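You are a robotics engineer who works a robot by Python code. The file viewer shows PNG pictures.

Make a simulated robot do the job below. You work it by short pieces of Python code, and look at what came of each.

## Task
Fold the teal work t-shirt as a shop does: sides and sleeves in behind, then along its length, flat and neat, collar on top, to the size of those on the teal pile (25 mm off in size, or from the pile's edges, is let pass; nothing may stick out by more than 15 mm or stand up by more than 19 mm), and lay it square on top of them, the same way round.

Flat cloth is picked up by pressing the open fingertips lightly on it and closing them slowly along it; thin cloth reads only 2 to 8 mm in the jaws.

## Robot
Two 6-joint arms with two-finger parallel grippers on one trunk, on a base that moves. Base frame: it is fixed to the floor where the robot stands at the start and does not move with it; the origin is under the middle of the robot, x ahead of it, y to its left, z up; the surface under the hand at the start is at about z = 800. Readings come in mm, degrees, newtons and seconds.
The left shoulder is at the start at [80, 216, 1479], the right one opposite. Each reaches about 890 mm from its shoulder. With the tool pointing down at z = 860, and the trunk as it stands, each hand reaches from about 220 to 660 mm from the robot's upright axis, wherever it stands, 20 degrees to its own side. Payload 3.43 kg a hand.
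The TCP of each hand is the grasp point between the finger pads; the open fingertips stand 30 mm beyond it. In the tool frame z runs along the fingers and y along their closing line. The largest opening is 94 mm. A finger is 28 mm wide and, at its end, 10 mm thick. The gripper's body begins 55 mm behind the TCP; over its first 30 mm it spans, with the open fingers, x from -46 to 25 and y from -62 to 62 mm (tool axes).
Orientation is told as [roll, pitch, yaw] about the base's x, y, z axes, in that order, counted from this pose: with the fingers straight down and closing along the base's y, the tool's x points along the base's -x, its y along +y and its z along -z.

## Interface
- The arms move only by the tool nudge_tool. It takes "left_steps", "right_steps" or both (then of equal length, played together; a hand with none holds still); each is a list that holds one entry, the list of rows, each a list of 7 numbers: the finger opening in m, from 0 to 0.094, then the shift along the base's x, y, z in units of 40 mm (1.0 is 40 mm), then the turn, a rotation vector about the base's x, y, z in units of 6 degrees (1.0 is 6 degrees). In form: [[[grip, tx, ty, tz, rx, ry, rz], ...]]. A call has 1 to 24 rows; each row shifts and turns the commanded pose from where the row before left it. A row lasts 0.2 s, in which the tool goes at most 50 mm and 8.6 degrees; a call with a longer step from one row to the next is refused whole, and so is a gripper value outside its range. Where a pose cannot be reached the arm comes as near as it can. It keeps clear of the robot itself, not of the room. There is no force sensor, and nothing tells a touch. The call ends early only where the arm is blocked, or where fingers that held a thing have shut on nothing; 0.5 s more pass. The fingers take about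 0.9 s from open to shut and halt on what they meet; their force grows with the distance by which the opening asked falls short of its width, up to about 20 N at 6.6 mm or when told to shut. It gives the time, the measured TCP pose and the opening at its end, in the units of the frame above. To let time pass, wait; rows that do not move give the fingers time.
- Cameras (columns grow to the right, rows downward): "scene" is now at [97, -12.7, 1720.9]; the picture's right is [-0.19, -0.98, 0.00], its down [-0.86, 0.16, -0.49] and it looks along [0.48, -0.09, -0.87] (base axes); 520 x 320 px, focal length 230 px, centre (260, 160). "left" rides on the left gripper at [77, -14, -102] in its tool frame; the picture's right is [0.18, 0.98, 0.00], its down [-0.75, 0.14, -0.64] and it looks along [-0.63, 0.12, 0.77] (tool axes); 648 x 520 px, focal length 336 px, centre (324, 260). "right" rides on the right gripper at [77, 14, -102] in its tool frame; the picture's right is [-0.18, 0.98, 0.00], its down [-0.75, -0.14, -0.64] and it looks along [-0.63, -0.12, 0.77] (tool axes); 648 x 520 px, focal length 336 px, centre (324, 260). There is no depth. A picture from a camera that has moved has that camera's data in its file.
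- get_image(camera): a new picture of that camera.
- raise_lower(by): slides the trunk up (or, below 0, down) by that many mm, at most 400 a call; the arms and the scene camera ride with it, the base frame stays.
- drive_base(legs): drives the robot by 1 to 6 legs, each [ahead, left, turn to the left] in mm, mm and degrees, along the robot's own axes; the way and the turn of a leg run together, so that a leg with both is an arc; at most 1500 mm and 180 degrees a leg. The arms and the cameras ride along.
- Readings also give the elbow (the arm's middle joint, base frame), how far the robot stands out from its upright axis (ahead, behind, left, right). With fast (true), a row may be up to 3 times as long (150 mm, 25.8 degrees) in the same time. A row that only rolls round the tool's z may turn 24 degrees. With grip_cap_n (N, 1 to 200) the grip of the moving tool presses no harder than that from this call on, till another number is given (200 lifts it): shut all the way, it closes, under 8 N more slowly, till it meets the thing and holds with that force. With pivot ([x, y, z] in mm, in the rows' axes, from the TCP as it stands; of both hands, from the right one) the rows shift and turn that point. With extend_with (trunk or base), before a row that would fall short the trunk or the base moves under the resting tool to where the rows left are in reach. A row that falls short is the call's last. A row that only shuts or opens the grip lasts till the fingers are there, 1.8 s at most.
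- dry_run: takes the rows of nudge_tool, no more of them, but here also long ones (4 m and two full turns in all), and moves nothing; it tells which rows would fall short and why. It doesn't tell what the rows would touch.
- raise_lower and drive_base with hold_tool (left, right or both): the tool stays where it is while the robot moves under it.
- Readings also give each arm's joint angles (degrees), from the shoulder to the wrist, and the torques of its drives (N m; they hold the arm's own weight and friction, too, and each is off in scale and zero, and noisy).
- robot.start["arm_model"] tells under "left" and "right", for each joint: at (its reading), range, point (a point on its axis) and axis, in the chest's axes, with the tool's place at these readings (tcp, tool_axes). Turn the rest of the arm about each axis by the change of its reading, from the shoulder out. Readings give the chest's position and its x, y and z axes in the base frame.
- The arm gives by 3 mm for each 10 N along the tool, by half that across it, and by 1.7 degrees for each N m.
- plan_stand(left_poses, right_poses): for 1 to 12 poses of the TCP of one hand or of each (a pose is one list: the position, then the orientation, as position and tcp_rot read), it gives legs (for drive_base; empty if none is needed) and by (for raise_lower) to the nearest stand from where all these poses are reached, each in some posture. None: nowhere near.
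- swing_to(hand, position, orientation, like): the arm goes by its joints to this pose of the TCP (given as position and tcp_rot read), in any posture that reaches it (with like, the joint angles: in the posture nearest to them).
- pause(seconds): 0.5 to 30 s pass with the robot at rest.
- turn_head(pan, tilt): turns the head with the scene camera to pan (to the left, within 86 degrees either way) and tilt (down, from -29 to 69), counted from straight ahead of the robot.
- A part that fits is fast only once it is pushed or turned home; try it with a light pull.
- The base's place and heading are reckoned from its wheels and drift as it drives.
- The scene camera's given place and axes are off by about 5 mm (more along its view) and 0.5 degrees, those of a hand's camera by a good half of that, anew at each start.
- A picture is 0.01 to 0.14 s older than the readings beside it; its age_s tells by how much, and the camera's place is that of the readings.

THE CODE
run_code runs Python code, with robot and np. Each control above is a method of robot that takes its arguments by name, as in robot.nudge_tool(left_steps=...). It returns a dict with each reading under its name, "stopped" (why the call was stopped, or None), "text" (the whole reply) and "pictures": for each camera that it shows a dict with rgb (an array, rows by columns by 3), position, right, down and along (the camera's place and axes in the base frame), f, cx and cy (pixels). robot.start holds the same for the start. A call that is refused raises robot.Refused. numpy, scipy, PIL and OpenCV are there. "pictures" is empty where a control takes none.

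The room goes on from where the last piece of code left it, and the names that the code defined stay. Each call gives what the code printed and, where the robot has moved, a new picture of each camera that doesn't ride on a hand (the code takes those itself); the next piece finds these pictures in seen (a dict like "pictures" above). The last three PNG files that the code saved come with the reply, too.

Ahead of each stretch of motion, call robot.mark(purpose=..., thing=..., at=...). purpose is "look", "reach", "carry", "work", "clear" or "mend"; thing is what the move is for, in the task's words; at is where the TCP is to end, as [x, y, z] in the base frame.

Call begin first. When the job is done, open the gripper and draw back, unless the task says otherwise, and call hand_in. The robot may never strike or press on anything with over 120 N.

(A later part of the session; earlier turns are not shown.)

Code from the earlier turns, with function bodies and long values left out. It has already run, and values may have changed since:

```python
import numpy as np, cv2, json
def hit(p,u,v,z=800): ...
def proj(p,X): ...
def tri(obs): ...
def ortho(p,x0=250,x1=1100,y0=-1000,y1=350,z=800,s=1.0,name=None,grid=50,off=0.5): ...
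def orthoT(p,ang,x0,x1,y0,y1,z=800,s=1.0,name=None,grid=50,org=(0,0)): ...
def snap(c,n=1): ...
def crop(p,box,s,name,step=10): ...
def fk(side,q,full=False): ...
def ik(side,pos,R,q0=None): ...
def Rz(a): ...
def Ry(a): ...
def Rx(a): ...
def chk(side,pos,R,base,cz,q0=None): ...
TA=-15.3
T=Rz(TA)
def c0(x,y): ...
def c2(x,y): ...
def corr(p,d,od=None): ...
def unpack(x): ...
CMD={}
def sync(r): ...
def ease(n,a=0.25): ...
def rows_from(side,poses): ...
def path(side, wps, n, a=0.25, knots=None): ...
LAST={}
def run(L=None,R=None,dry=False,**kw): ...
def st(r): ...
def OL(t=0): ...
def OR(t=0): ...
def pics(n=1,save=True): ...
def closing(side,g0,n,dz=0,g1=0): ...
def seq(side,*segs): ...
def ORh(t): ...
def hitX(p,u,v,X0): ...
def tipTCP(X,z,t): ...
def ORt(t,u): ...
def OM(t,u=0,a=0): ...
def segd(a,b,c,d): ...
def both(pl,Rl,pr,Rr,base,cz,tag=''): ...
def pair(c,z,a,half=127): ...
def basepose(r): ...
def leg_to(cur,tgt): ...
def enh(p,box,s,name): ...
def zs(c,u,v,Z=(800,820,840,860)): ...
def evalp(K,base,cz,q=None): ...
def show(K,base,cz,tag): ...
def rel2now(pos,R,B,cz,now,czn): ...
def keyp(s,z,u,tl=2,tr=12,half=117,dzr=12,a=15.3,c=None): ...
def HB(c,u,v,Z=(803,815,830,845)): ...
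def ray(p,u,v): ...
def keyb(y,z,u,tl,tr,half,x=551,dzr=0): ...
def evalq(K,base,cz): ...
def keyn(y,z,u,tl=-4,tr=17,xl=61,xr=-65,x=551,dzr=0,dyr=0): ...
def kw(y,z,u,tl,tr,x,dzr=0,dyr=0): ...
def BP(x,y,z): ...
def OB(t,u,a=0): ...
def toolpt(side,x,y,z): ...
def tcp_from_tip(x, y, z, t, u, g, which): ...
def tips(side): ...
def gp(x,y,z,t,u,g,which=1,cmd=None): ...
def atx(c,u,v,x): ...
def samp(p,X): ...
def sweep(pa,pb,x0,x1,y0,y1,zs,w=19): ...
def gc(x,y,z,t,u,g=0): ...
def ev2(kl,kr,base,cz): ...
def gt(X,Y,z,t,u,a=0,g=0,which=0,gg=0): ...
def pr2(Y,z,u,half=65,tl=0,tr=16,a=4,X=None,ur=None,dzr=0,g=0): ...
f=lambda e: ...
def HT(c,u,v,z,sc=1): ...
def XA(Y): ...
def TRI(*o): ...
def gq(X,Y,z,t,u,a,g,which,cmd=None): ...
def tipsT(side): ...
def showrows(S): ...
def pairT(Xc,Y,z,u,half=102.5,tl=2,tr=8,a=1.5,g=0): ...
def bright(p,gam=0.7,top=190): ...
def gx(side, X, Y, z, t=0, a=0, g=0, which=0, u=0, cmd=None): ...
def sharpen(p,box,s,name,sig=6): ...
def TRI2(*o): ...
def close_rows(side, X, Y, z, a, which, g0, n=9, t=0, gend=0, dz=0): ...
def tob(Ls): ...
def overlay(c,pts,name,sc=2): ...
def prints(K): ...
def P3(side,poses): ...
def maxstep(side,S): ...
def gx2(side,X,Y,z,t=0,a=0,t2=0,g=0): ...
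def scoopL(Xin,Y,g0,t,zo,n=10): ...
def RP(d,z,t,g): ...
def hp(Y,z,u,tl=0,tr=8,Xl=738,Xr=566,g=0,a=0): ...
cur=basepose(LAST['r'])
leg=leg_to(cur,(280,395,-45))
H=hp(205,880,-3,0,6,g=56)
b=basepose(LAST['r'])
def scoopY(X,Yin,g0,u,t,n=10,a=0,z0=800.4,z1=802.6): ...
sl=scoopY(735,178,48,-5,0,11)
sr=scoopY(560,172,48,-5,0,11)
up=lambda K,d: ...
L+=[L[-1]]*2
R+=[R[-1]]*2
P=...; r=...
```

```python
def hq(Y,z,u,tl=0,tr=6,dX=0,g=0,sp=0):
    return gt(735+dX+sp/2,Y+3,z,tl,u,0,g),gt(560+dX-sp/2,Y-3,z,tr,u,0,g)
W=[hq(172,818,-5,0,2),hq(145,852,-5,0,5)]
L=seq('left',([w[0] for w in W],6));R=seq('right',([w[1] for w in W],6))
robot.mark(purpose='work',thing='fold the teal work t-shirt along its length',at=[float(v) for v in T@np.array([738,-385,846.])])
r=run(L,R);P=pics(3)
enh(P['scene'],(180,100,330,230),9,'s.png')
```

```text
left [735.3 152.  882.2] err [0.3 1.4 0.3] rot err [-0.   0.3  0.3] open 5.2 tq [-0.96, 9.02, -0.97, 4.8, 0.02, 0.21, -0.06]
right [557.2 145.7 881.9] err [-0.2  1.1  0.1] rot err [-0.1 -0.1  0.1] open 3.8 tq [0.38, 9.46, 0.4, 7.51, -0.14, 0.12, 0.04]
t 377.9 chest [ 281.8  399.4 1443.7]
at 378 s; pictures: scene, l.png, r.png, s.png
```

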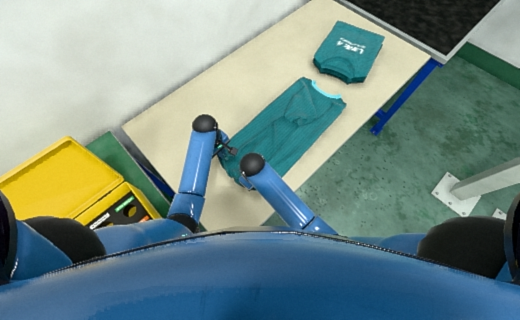

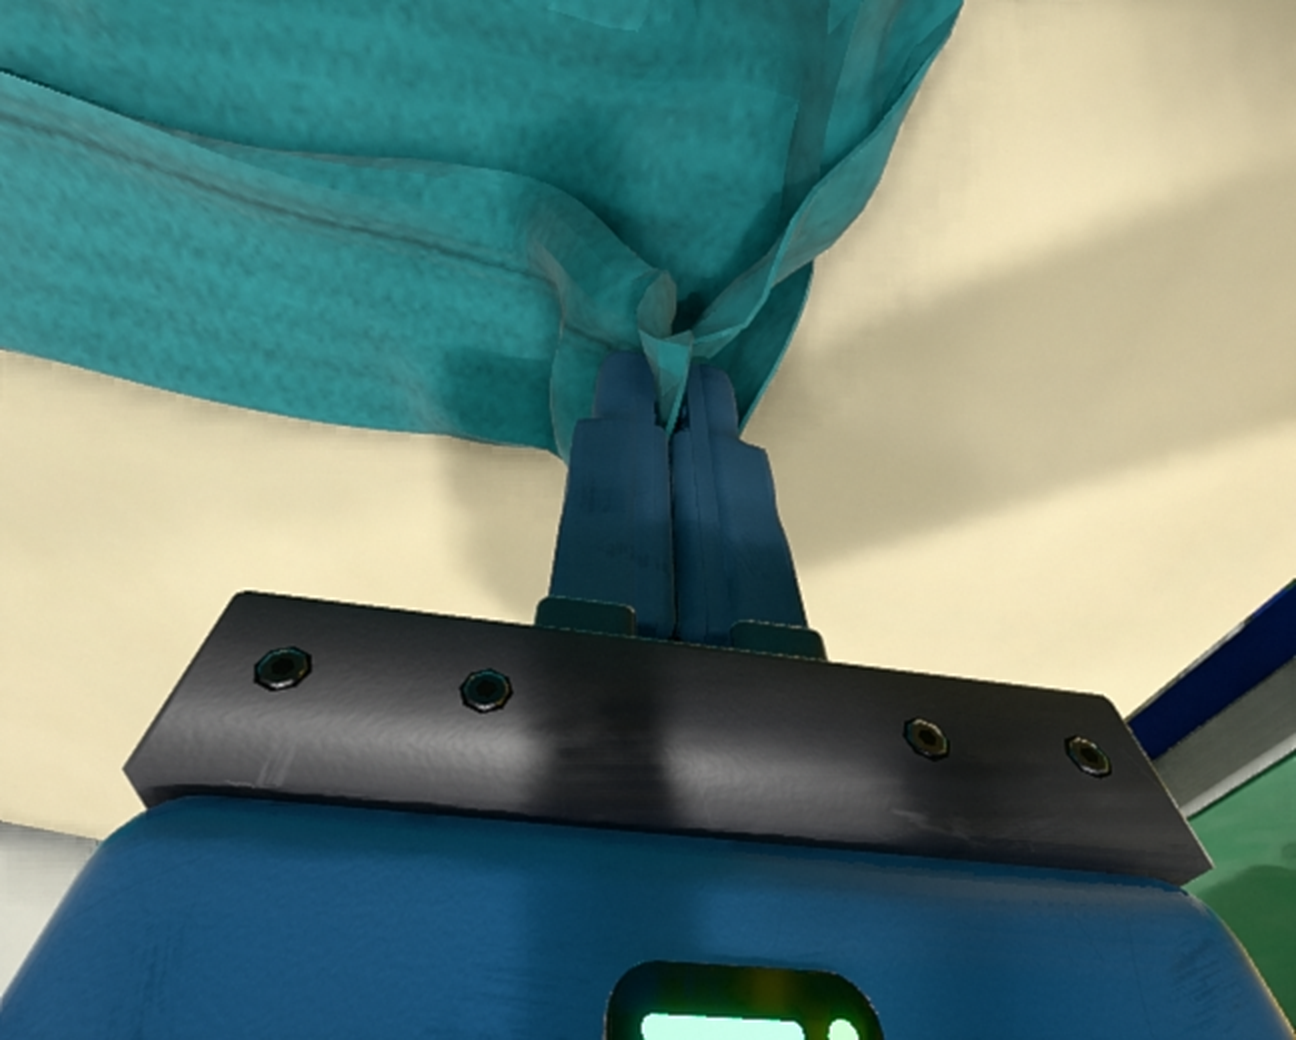

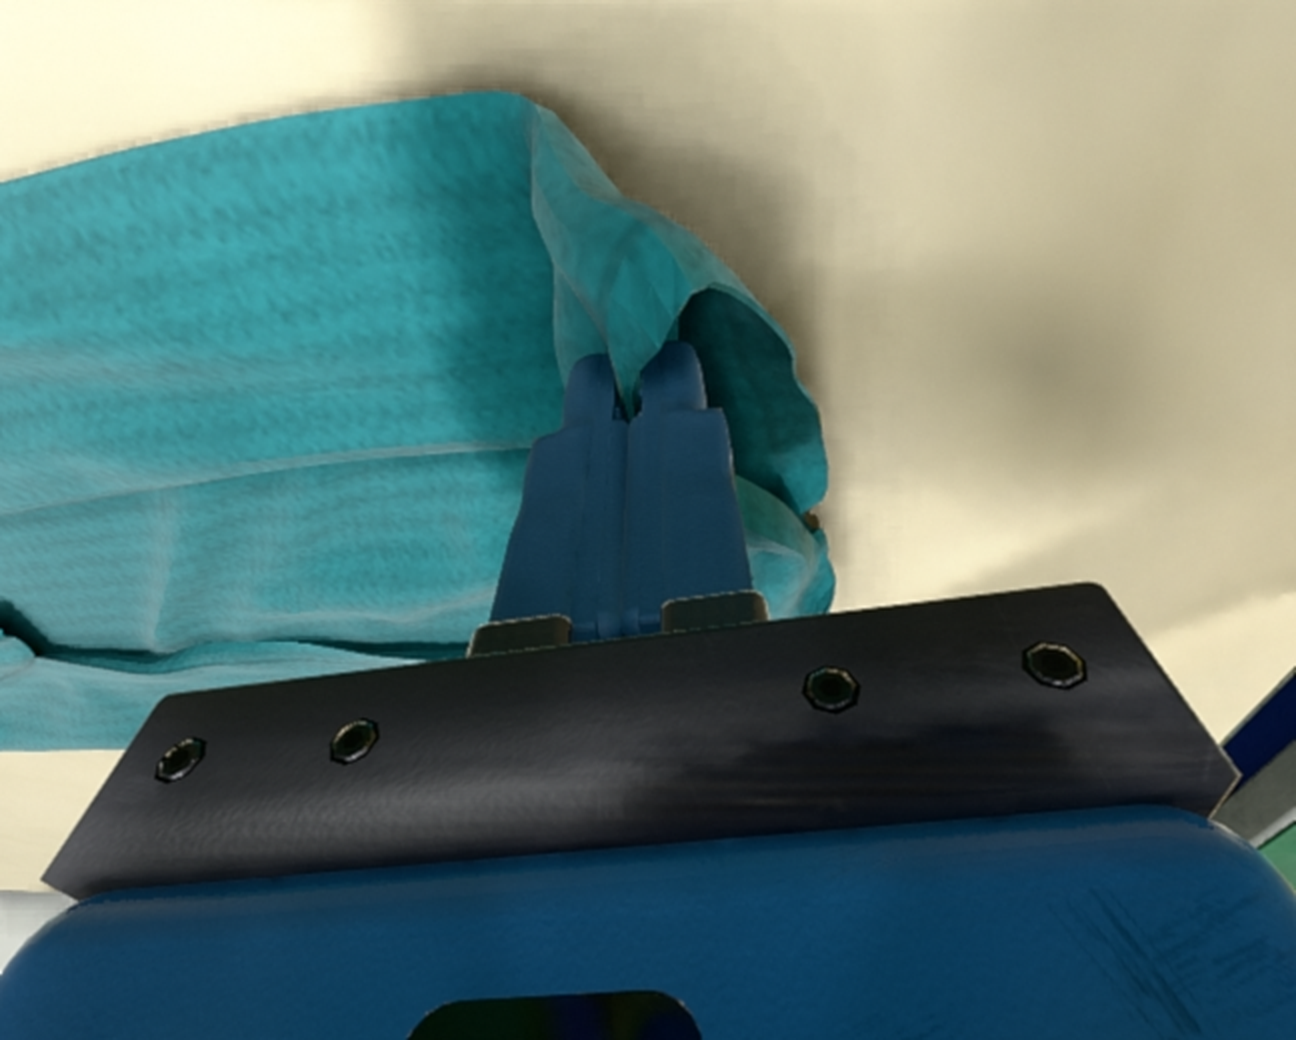

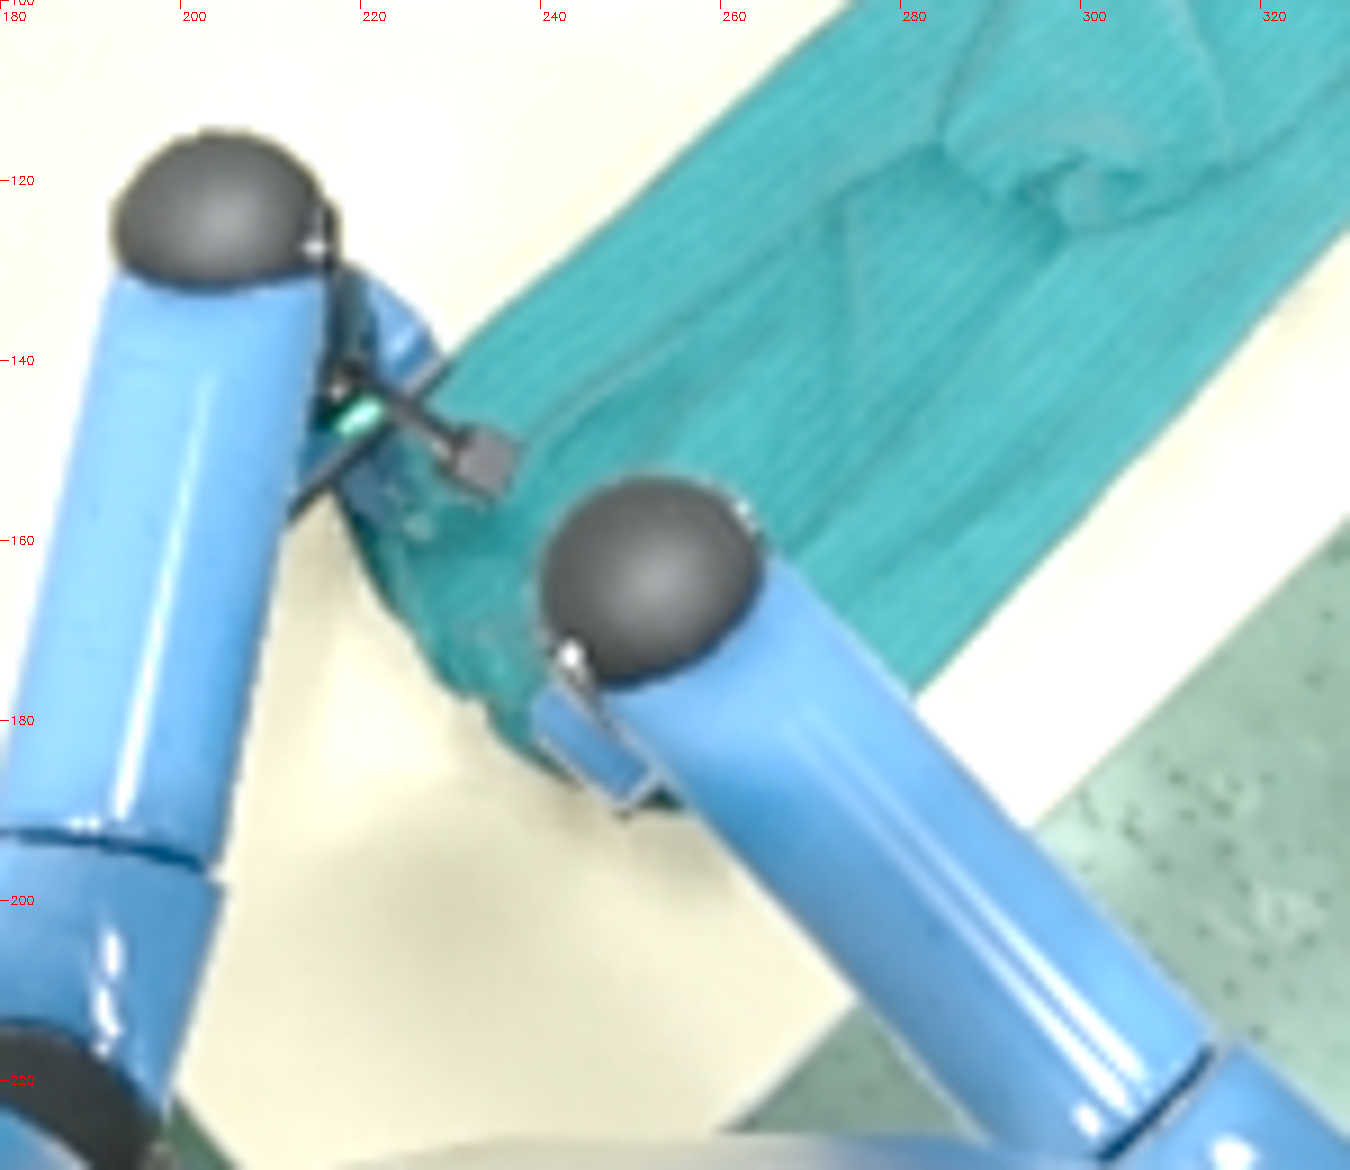

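```python
W=[hq(105,888,0,0,8,sp=4),hq(50,905,8,0,10,sp=8),hq(10,905,12,0,10,sp=10)]
L=seq('left',([w[0] for w in W],11));R=seq('right',([w[1] for w in W],11))
r=run(L,R,dry=True)
if 'every row' in r['text']:
    r=run(L,R);P=pics(3)
    enh(P['scene'],(190,80,340,210),9,'s.png')
```

```text
every row is in reach
left [740.    8.5 934.6] err [-0.   1.7  0.3] rot err [-0.2  0.1  0.1] open 5.1 tq [-0.07, 15.6, -1.25, 4.39, -0.14, -0.49, -0.08]
right [549.4   1.9 933.9] err [-0.4  1.1  0. ] rot err [-0.3  0.2 -0.2] open 3.6 tq [0.11, 11.21, 0.48, 7.97, 0.29, 0.09, 0.06]
t 380.7 chest [ 281.8  399.2 1443.7]
at 381 s; pictures: scene, l.png, r.png, s.png
```

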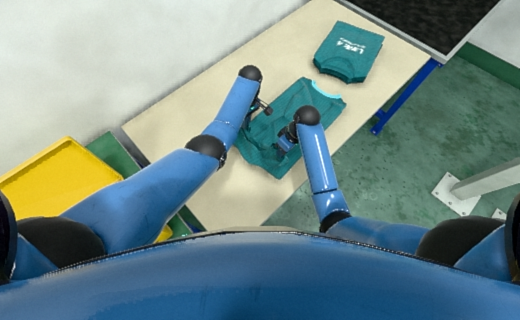

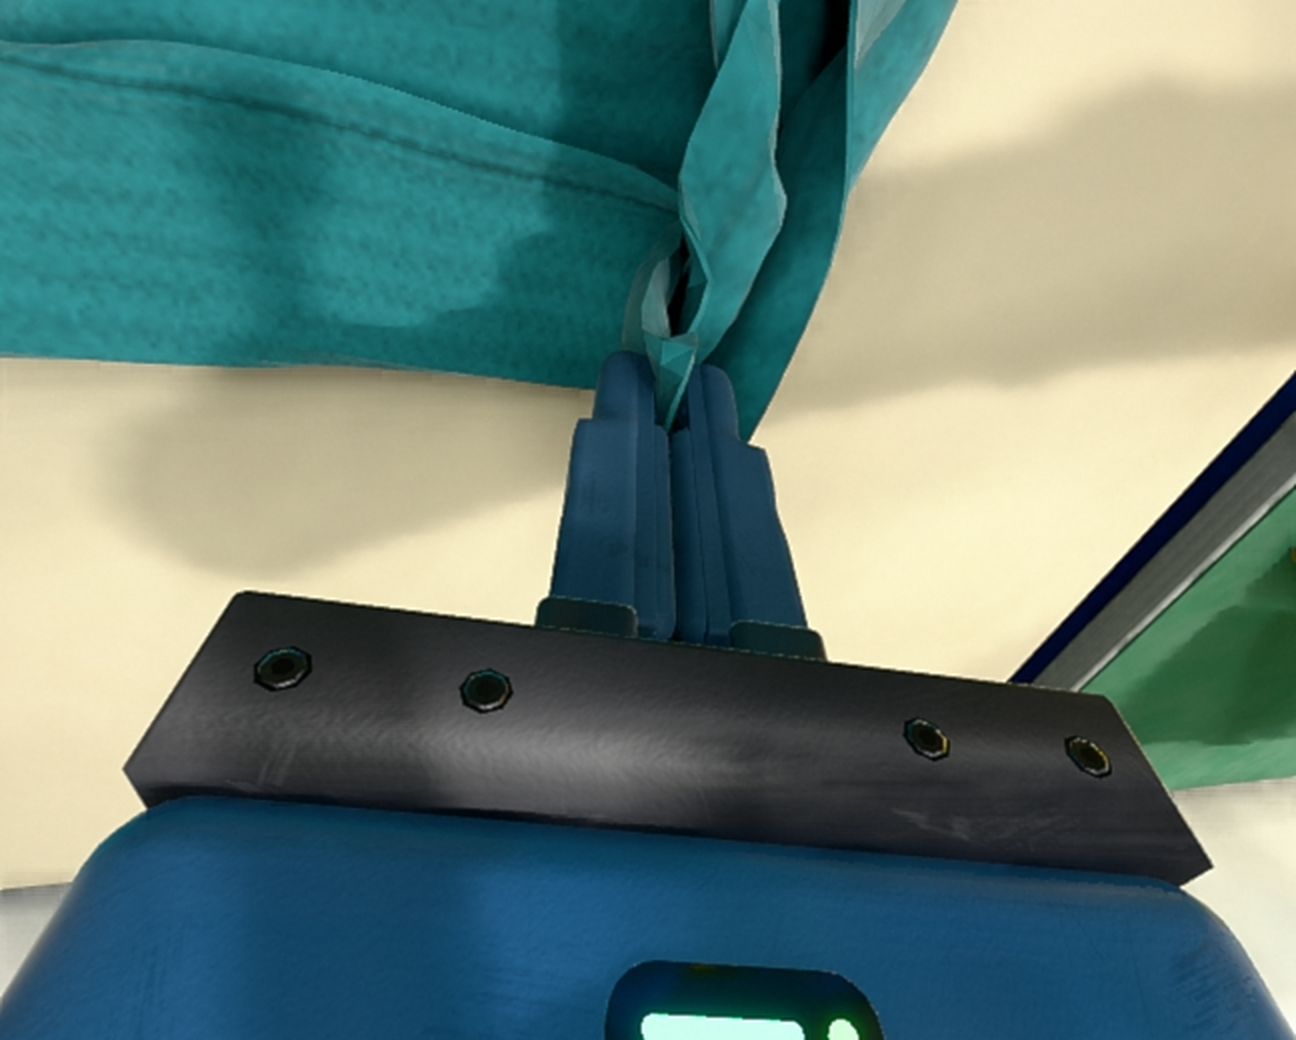

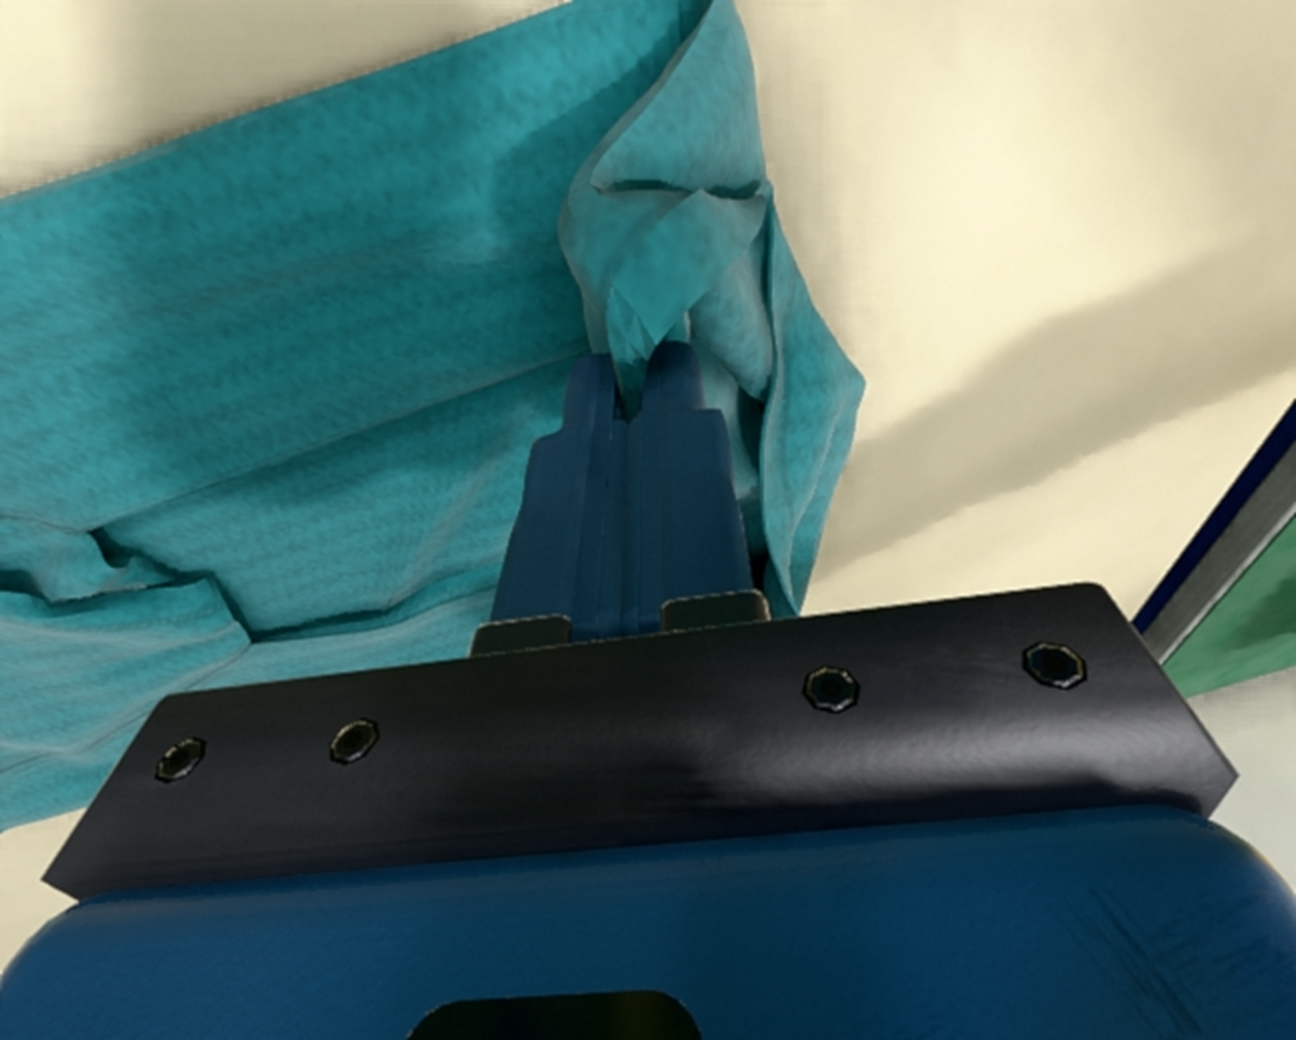

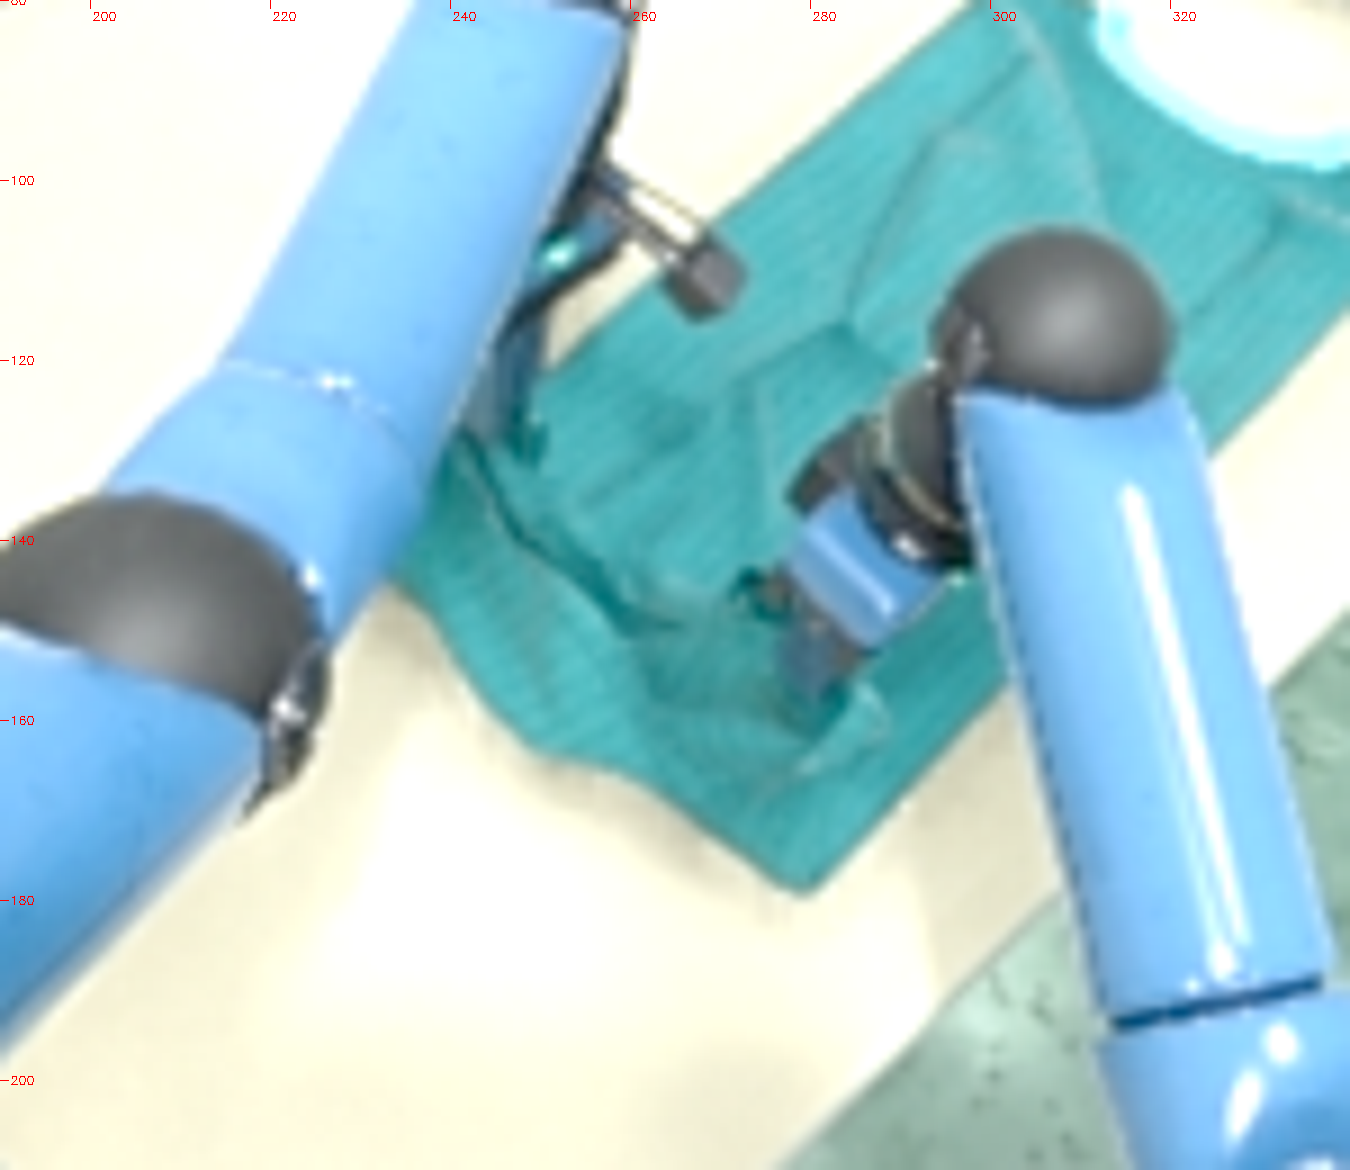

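```python
cur=basepose(LAST['r']);leg=leg_to(cur,(268,138,-46));print(leg)
r=robot.drive_base(legs=[leg],hold_tool='both');LAST['r']=r;st(r);sync(r);CMD['left'][2]=0;CMD['right'][2]=0;print(basepose(r),tipsT('left'),tipsT('right'))
if not r['stopped']:
    cur=basepose(LAST['r']);leg=leg_to(cur,(cur[0]+3,cur[1]-262,cur[2]));print(leg)
    r=robot.drive_base(legs=[leg]);LAST['r']=r;sync(r);CMD['left'][2]=0;CMD['right'][2]=0;st(r);print(basepose(r),tipsT('left'),tipsT('right'))
P=pics(3)
orthoT(bright(P['scene']),TA,400,1000,-700,200,z=812,s=1.6,name='o.png',grid=50)
```

```text
[178.9286984923957, -186.9293444673052, 0.29999999999999716]
left [738.8   6.3 934.2] err [-1.2 -0.5 -0.1] rot err [-0.3  0.2 -0.4] open 5.1 tq [-1.22, 8.17, -1.54, 4.68, -0.28, -0.25, 0.05]
right [548.4   1.3 934.1] err [-1.4  0.4  0.2] rot err [-0.3 -0.  -0.3] open 3.6 tq [0.74, 8.36, 0.33, 7.77, 0.31, 0.23, -0.01]
t 387.2 chest [ 270.5  141.  1443.7]
[270.9 142.9 -46.2] (array([739.,  15., 905.]), array([739.,  10., 904.])) (array([554.,   9., 906.]), array([554.,   5., 905.]))
[191.1776092833821, -179.17623086975152, 0.0]
left [ 739.5 -260.5  934.1] err [0. 0. 0.] rot err [0. 0. 0.] open 5.1 tq [-1.34, 8.01, -1.32, 4.53, -0.48, -0.42, -0.06]
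right [ 549.  -264.3  933.8] err [0. 0. 0.] rot err [0. 0. 0.] open 3.6 tq [0.88, 8.41, 0.43, 7.91, 0.39, 0.25, -0.01]
t 390.3 chest [ 271.9 -123.6 1443.6]
[ 270.8 -123.5  -46.3] (array([ 740., -252.,  905.]), array([ 740., -257.,  904.])) (array([ 554., -257.,  905.]), array([ 554., -260.,  905.]))
at 391 s; pictures: scene, l.png, r.png, o.png
```

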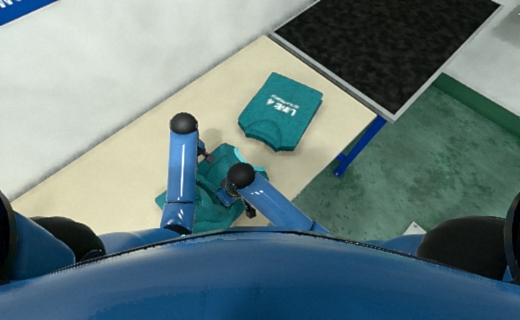

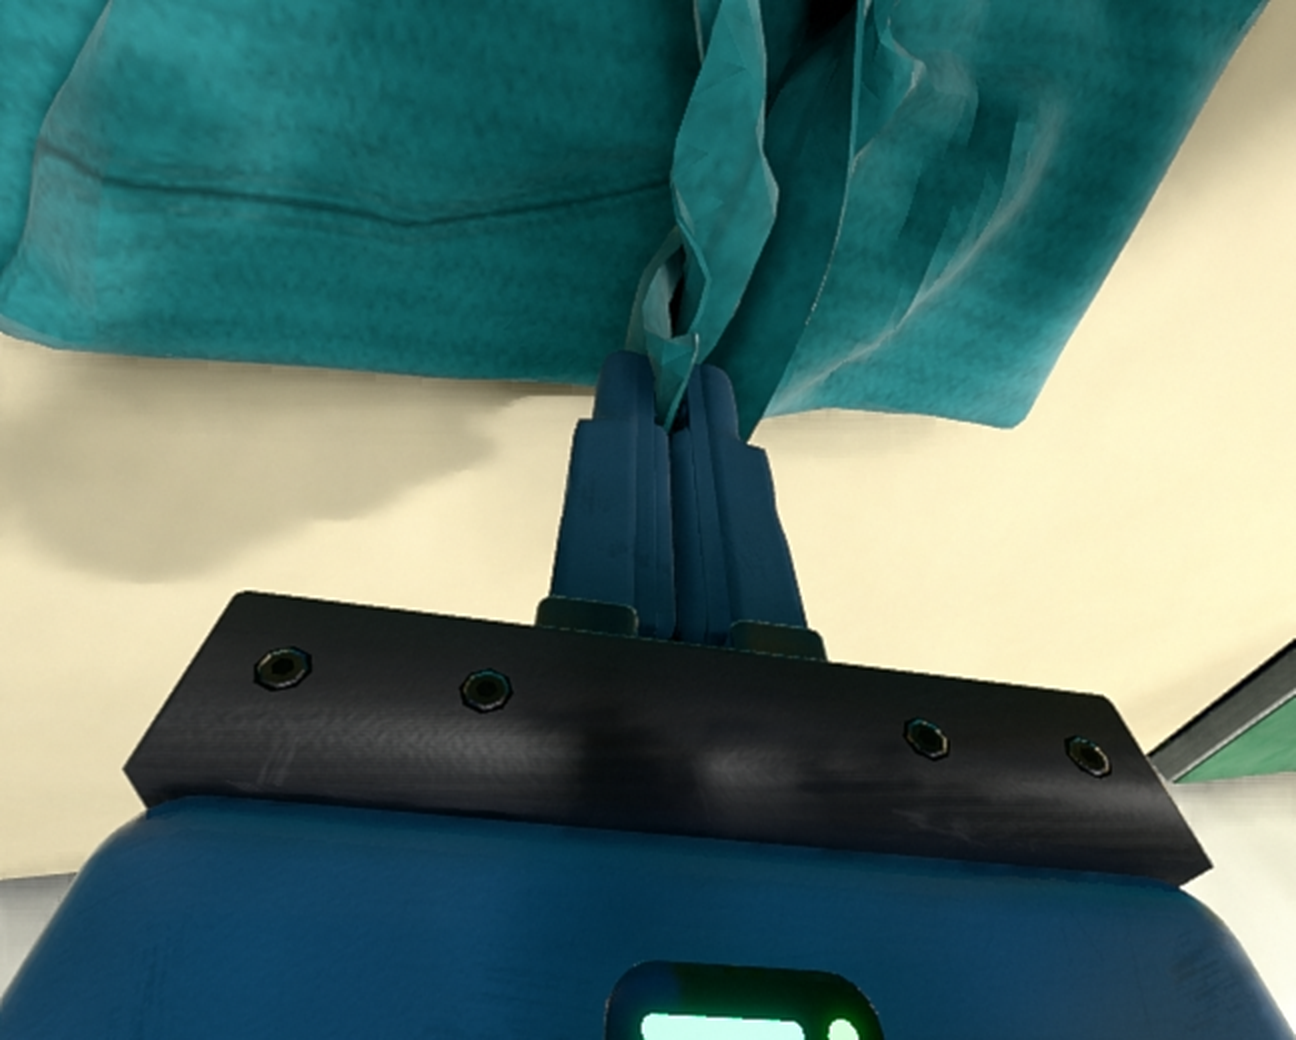

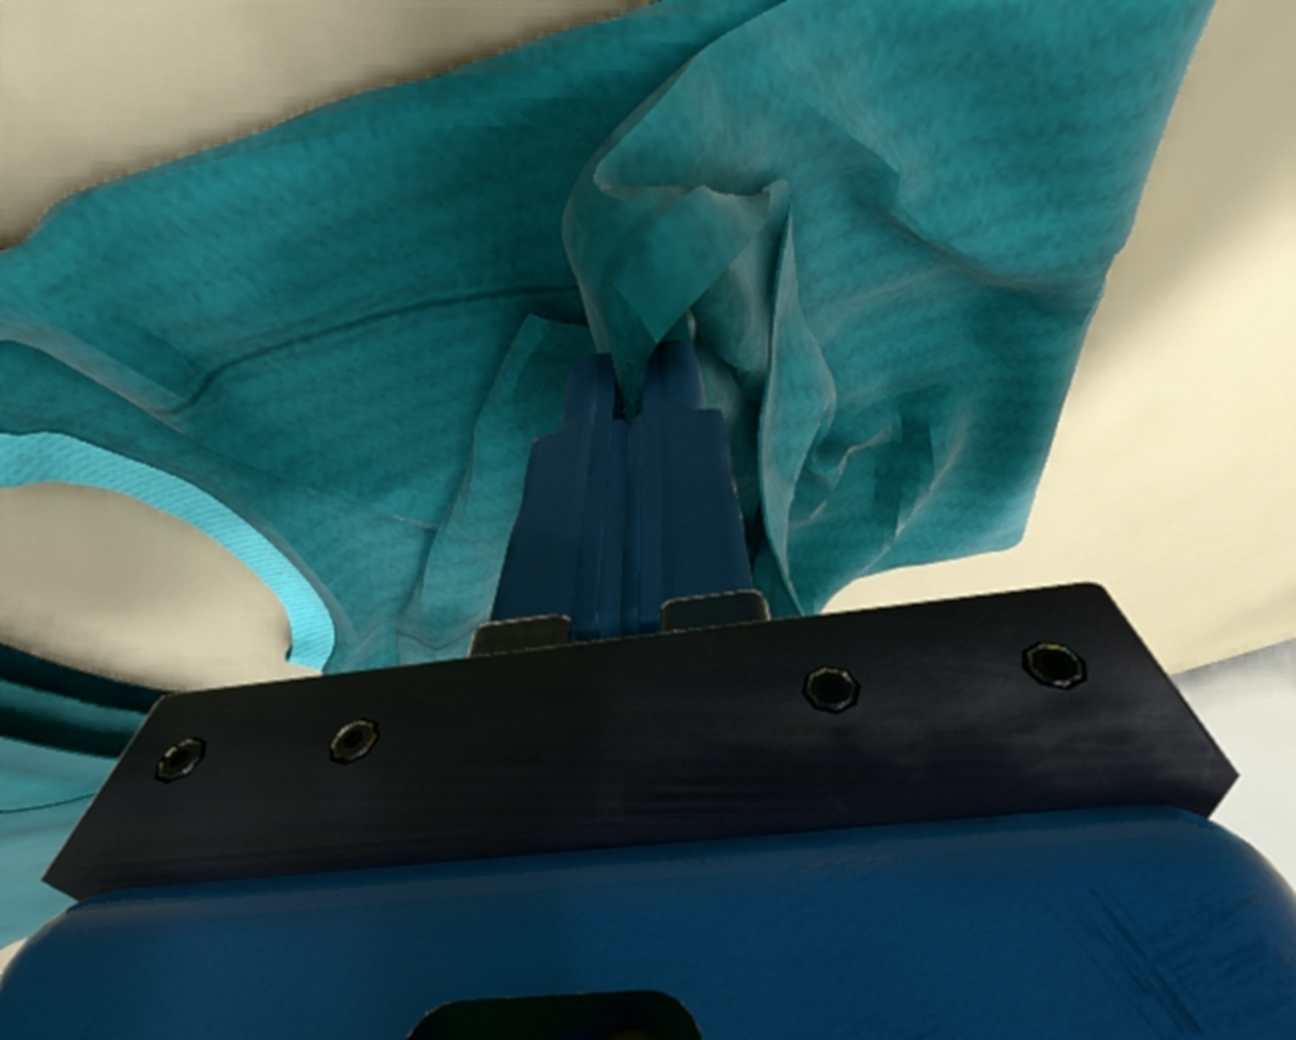

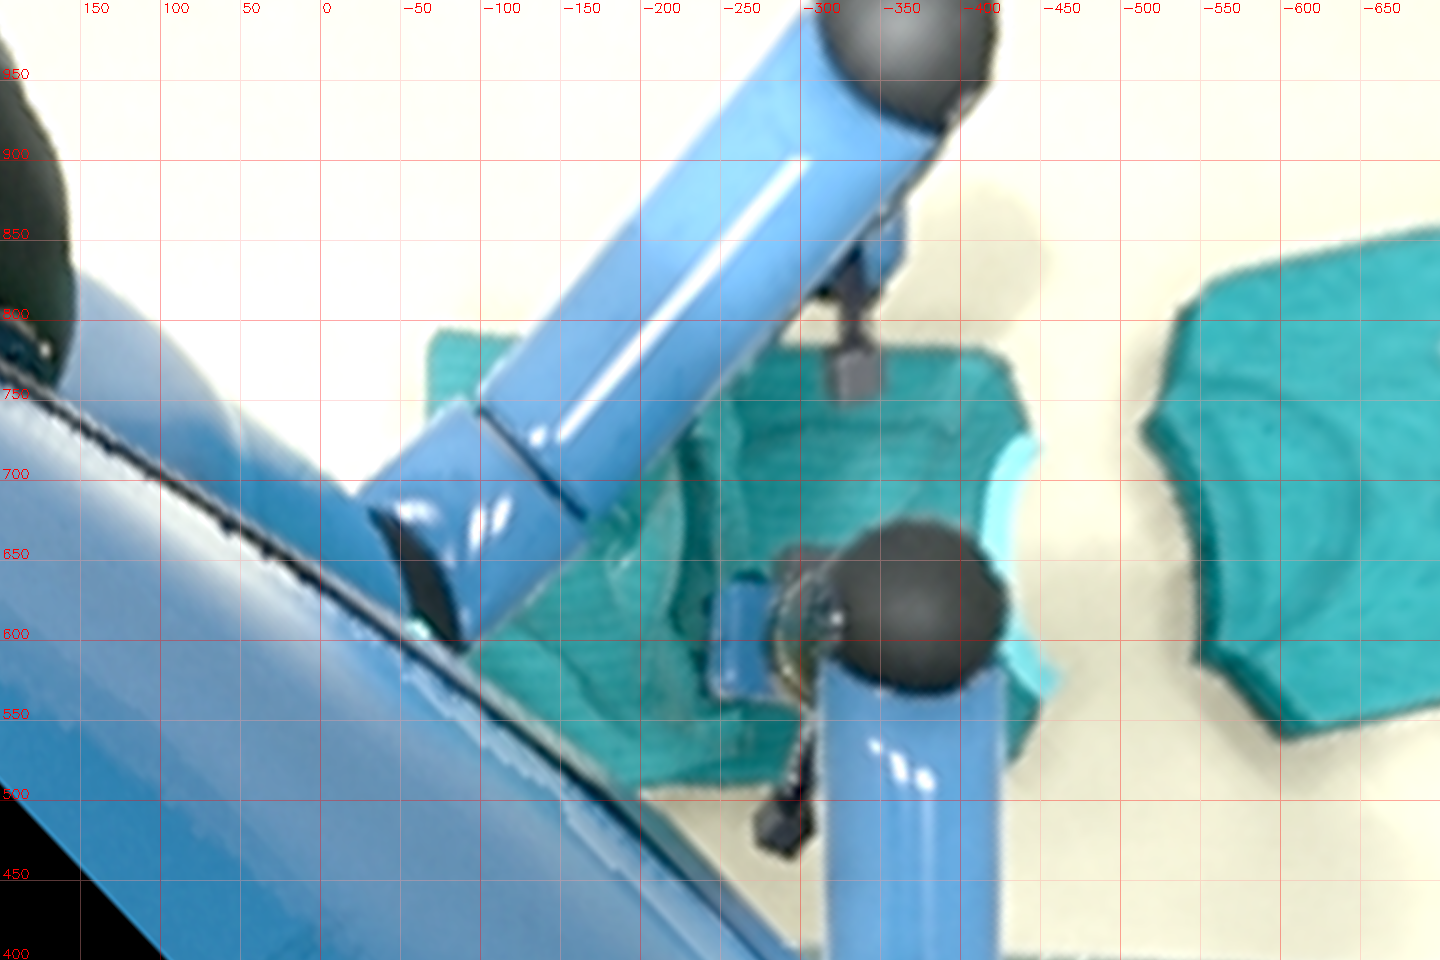

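```python
def hq(Y,z,u,tl=0,tr=8,g=0,Xl=741,Xr=555):
    return gt(Xl,Y+2,z,tl,u,0,g),gt(Xr,Y-2,z,tr,u,0,g)
W=[hq(-305,872,20,0,9),hq(-356,830,30,0,6)]
L=seq('left',([w[0] for w in W],9));R=seq('right',([w[1] for w in W],9))
print([f(ev2(*w,basepose(LAST['r']),1444)) for w in W])
r=run(L,R,dry=True)
if 'every row' in r['text']:
    r=run(L,R);P=pics(3)
    orthoT(bright(P['scene']),TA,400,1000,-700,200,z=815,s=1.6,name='o.png',grid=50)
```

```text
['0/0/gap 173 j6 -111 -91 elb 82 98', '0/0/gap 185 j6 -101 -92 elb 46 80']
every row is in reach
left [ 740.8 -367.3  856.6] err [-0.2  1.7  0.6] rot err [-0.4  0.2 -0.1] open 4.9 tq [-0.48, 12.79, -1.36, 4.2, -0.46, -0.95, -0.09]
right [ 551.9 -371.4  856.2] err [0.  1.5 0.4] rot err [-0.2 -0.2 -0.1] open 3.6 tq [0.03, 10.09, 0.3, 7.76, 0.53, -0.08, 0.06]
t 392.8 chest [ 271.8 -121.5 1443.7]
at 393 s; pictures: scene, l.png, r.png, o.png
```

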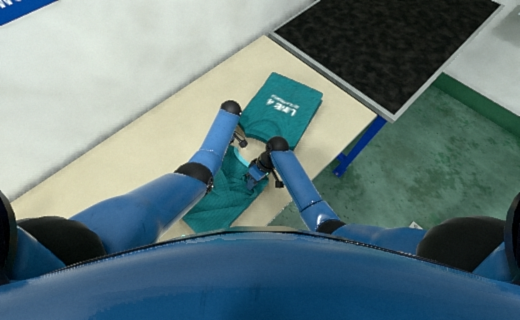

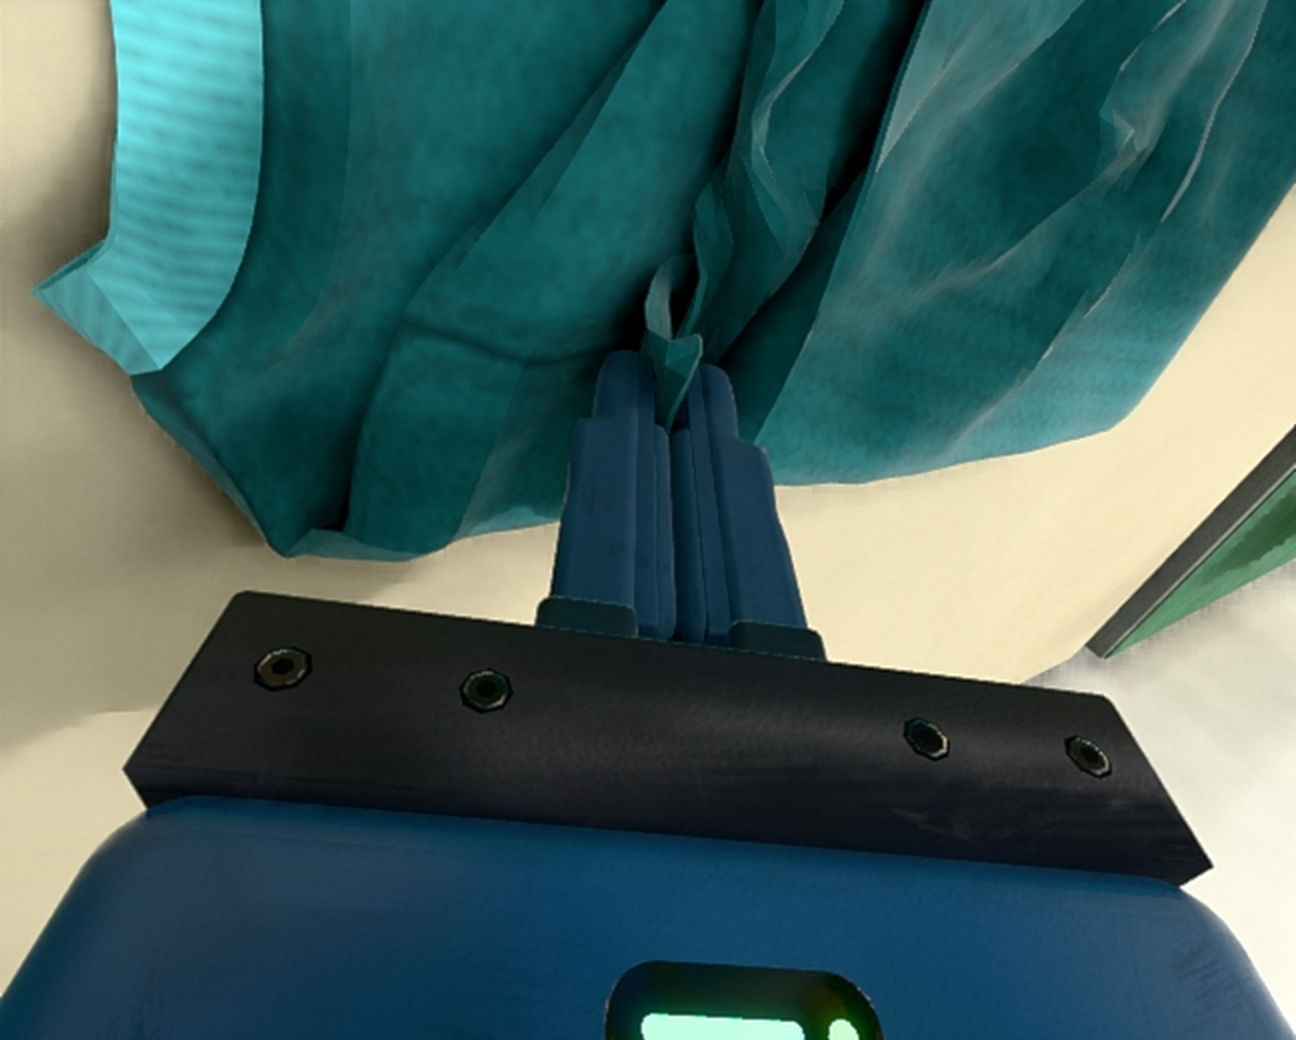

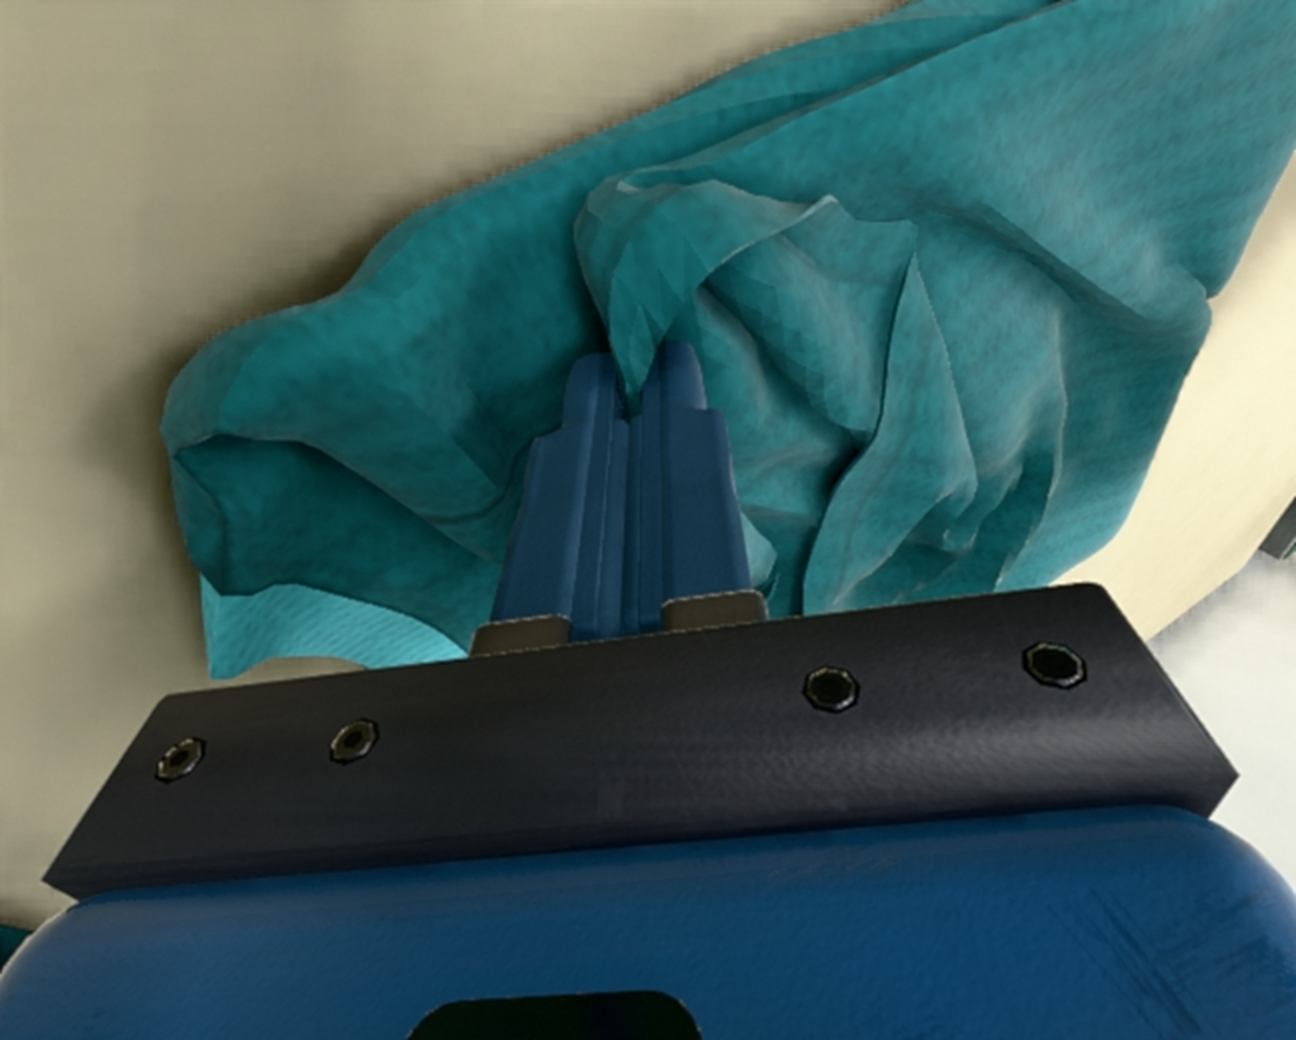

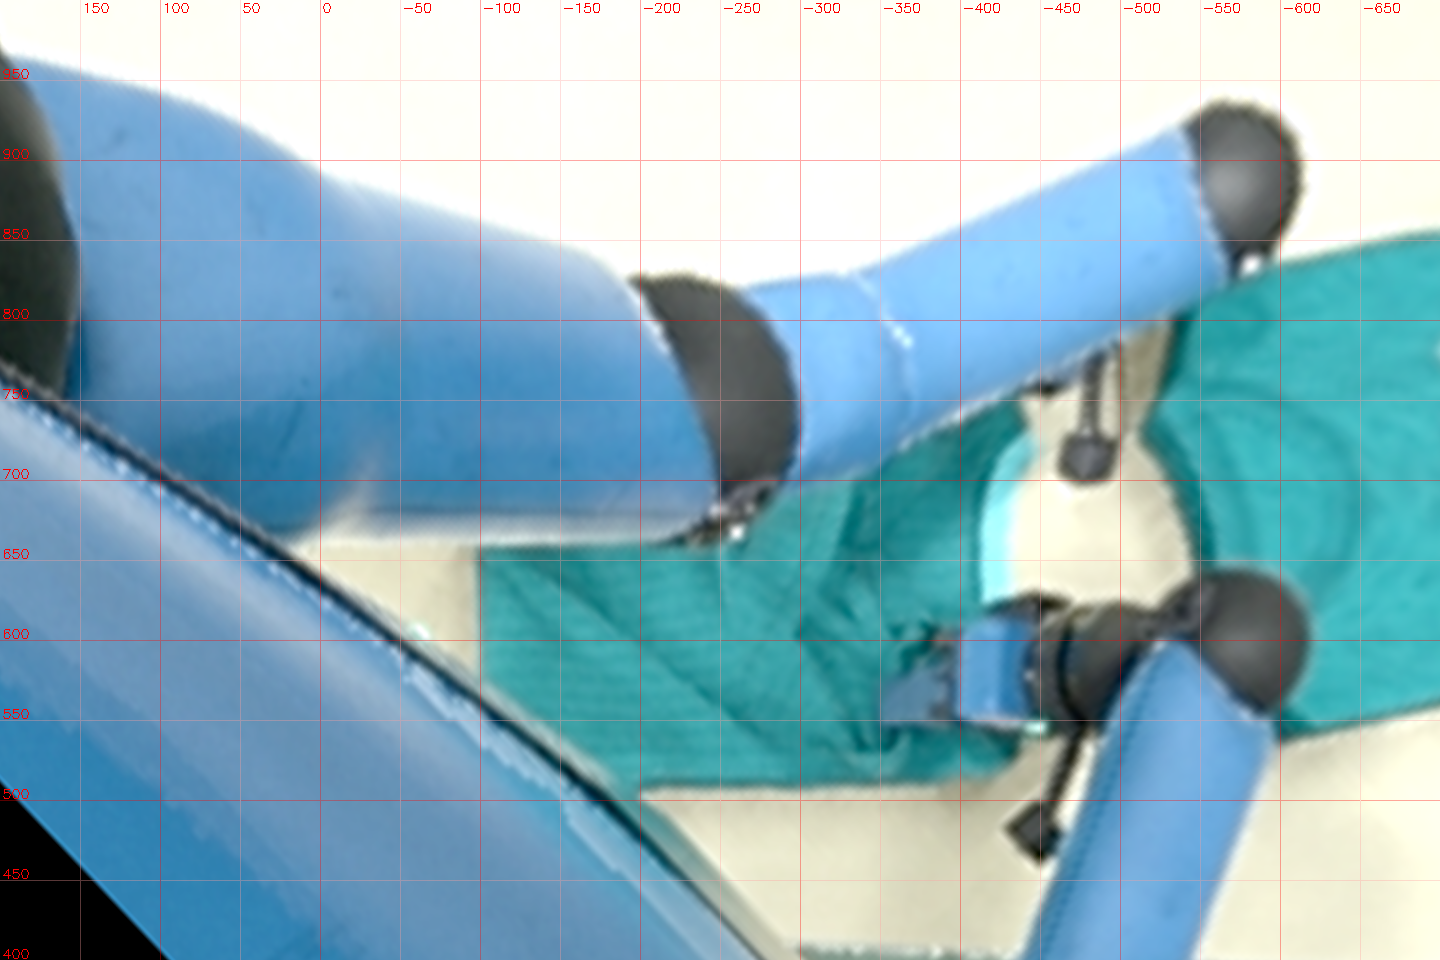

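```python
def hr(Y,z,u,g,tl=0,tr=4,Xl=741,Xr=555):
    return gq(Xl,Y+2,z,tl,u,0,g,1),gq(Xr,Y-2,z,tr,u,0,g,1)
W=[hr(-358,826,18,10),hr(-368,821,0,24),hr(-396,819,-14,40)]
U=[hr(-402,845,-14,44),hq(-300,950,-8,0,8,50,Xl=745,Xr=560)]
L=seq('left',([w[0] for w in W],10,0.15,[.3,.65,1]),([w[0] for w in U],8));R=seq('right',([w[1] for w in W],10,0.15,[.3,.65,1]),([w[1] for w in U],8))
print(maxstep('left',L),maxstep('right',R),[f(ev2(*w,basepose(LAST['r']),1444)) for w in W+U])
r=run(L,R,dry=True)
if 'every row' in r['text']:
    robot.mark(purpose='clear',thing='hem of the teal work t-shirt',at=[float(v) for v in T@U[-1][0][0]])
    r=run(L,R);P=pics(5)
    orthoT(bright(P['scene']),TA,400,1000,-700,200,z=820,s=1.6,name='o.png',grid=50)
```

```text
(np.float64(37.85188275205941), np.float64(5.934065934065936)) (np.float64(37.822180303474376), np.float64(5.934065934065939)) ['0/0/gap 173 j6 -98 -90 elb 62 85', '0/0/gap 165 j6 -88 -87 elb 76 88', '0/0/gap 162 j6 -78 -85 elb 79 88', '0/0/gap 162 j6 -82 -90 elb 83 93', '0/0/gap 148 j6 -109 -107 elb 112 110']
every row is in reach
left [ 744.8 -292.9  980. ] err [-0.2  1.   0.3] rot err [-0.3 -0.  -0. ] open 48.4 tq [0.26, 7.9, -1.29, 4.24, -0.12, -0.07, -0.05]
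right [ 556.3 -296.6  980.4] err [0.5 1.2 1. ] rot err [-0.1  0.1 -0. ] open 48.9 tq [0.92, 9.69, 0.32, 7.35, -0.02, 0.15, -0.04]
t 396.9 chest [ 272.1 -122.2 1443.7]
at 397 s; pictures: scene, l.png, r.png, o.png
```

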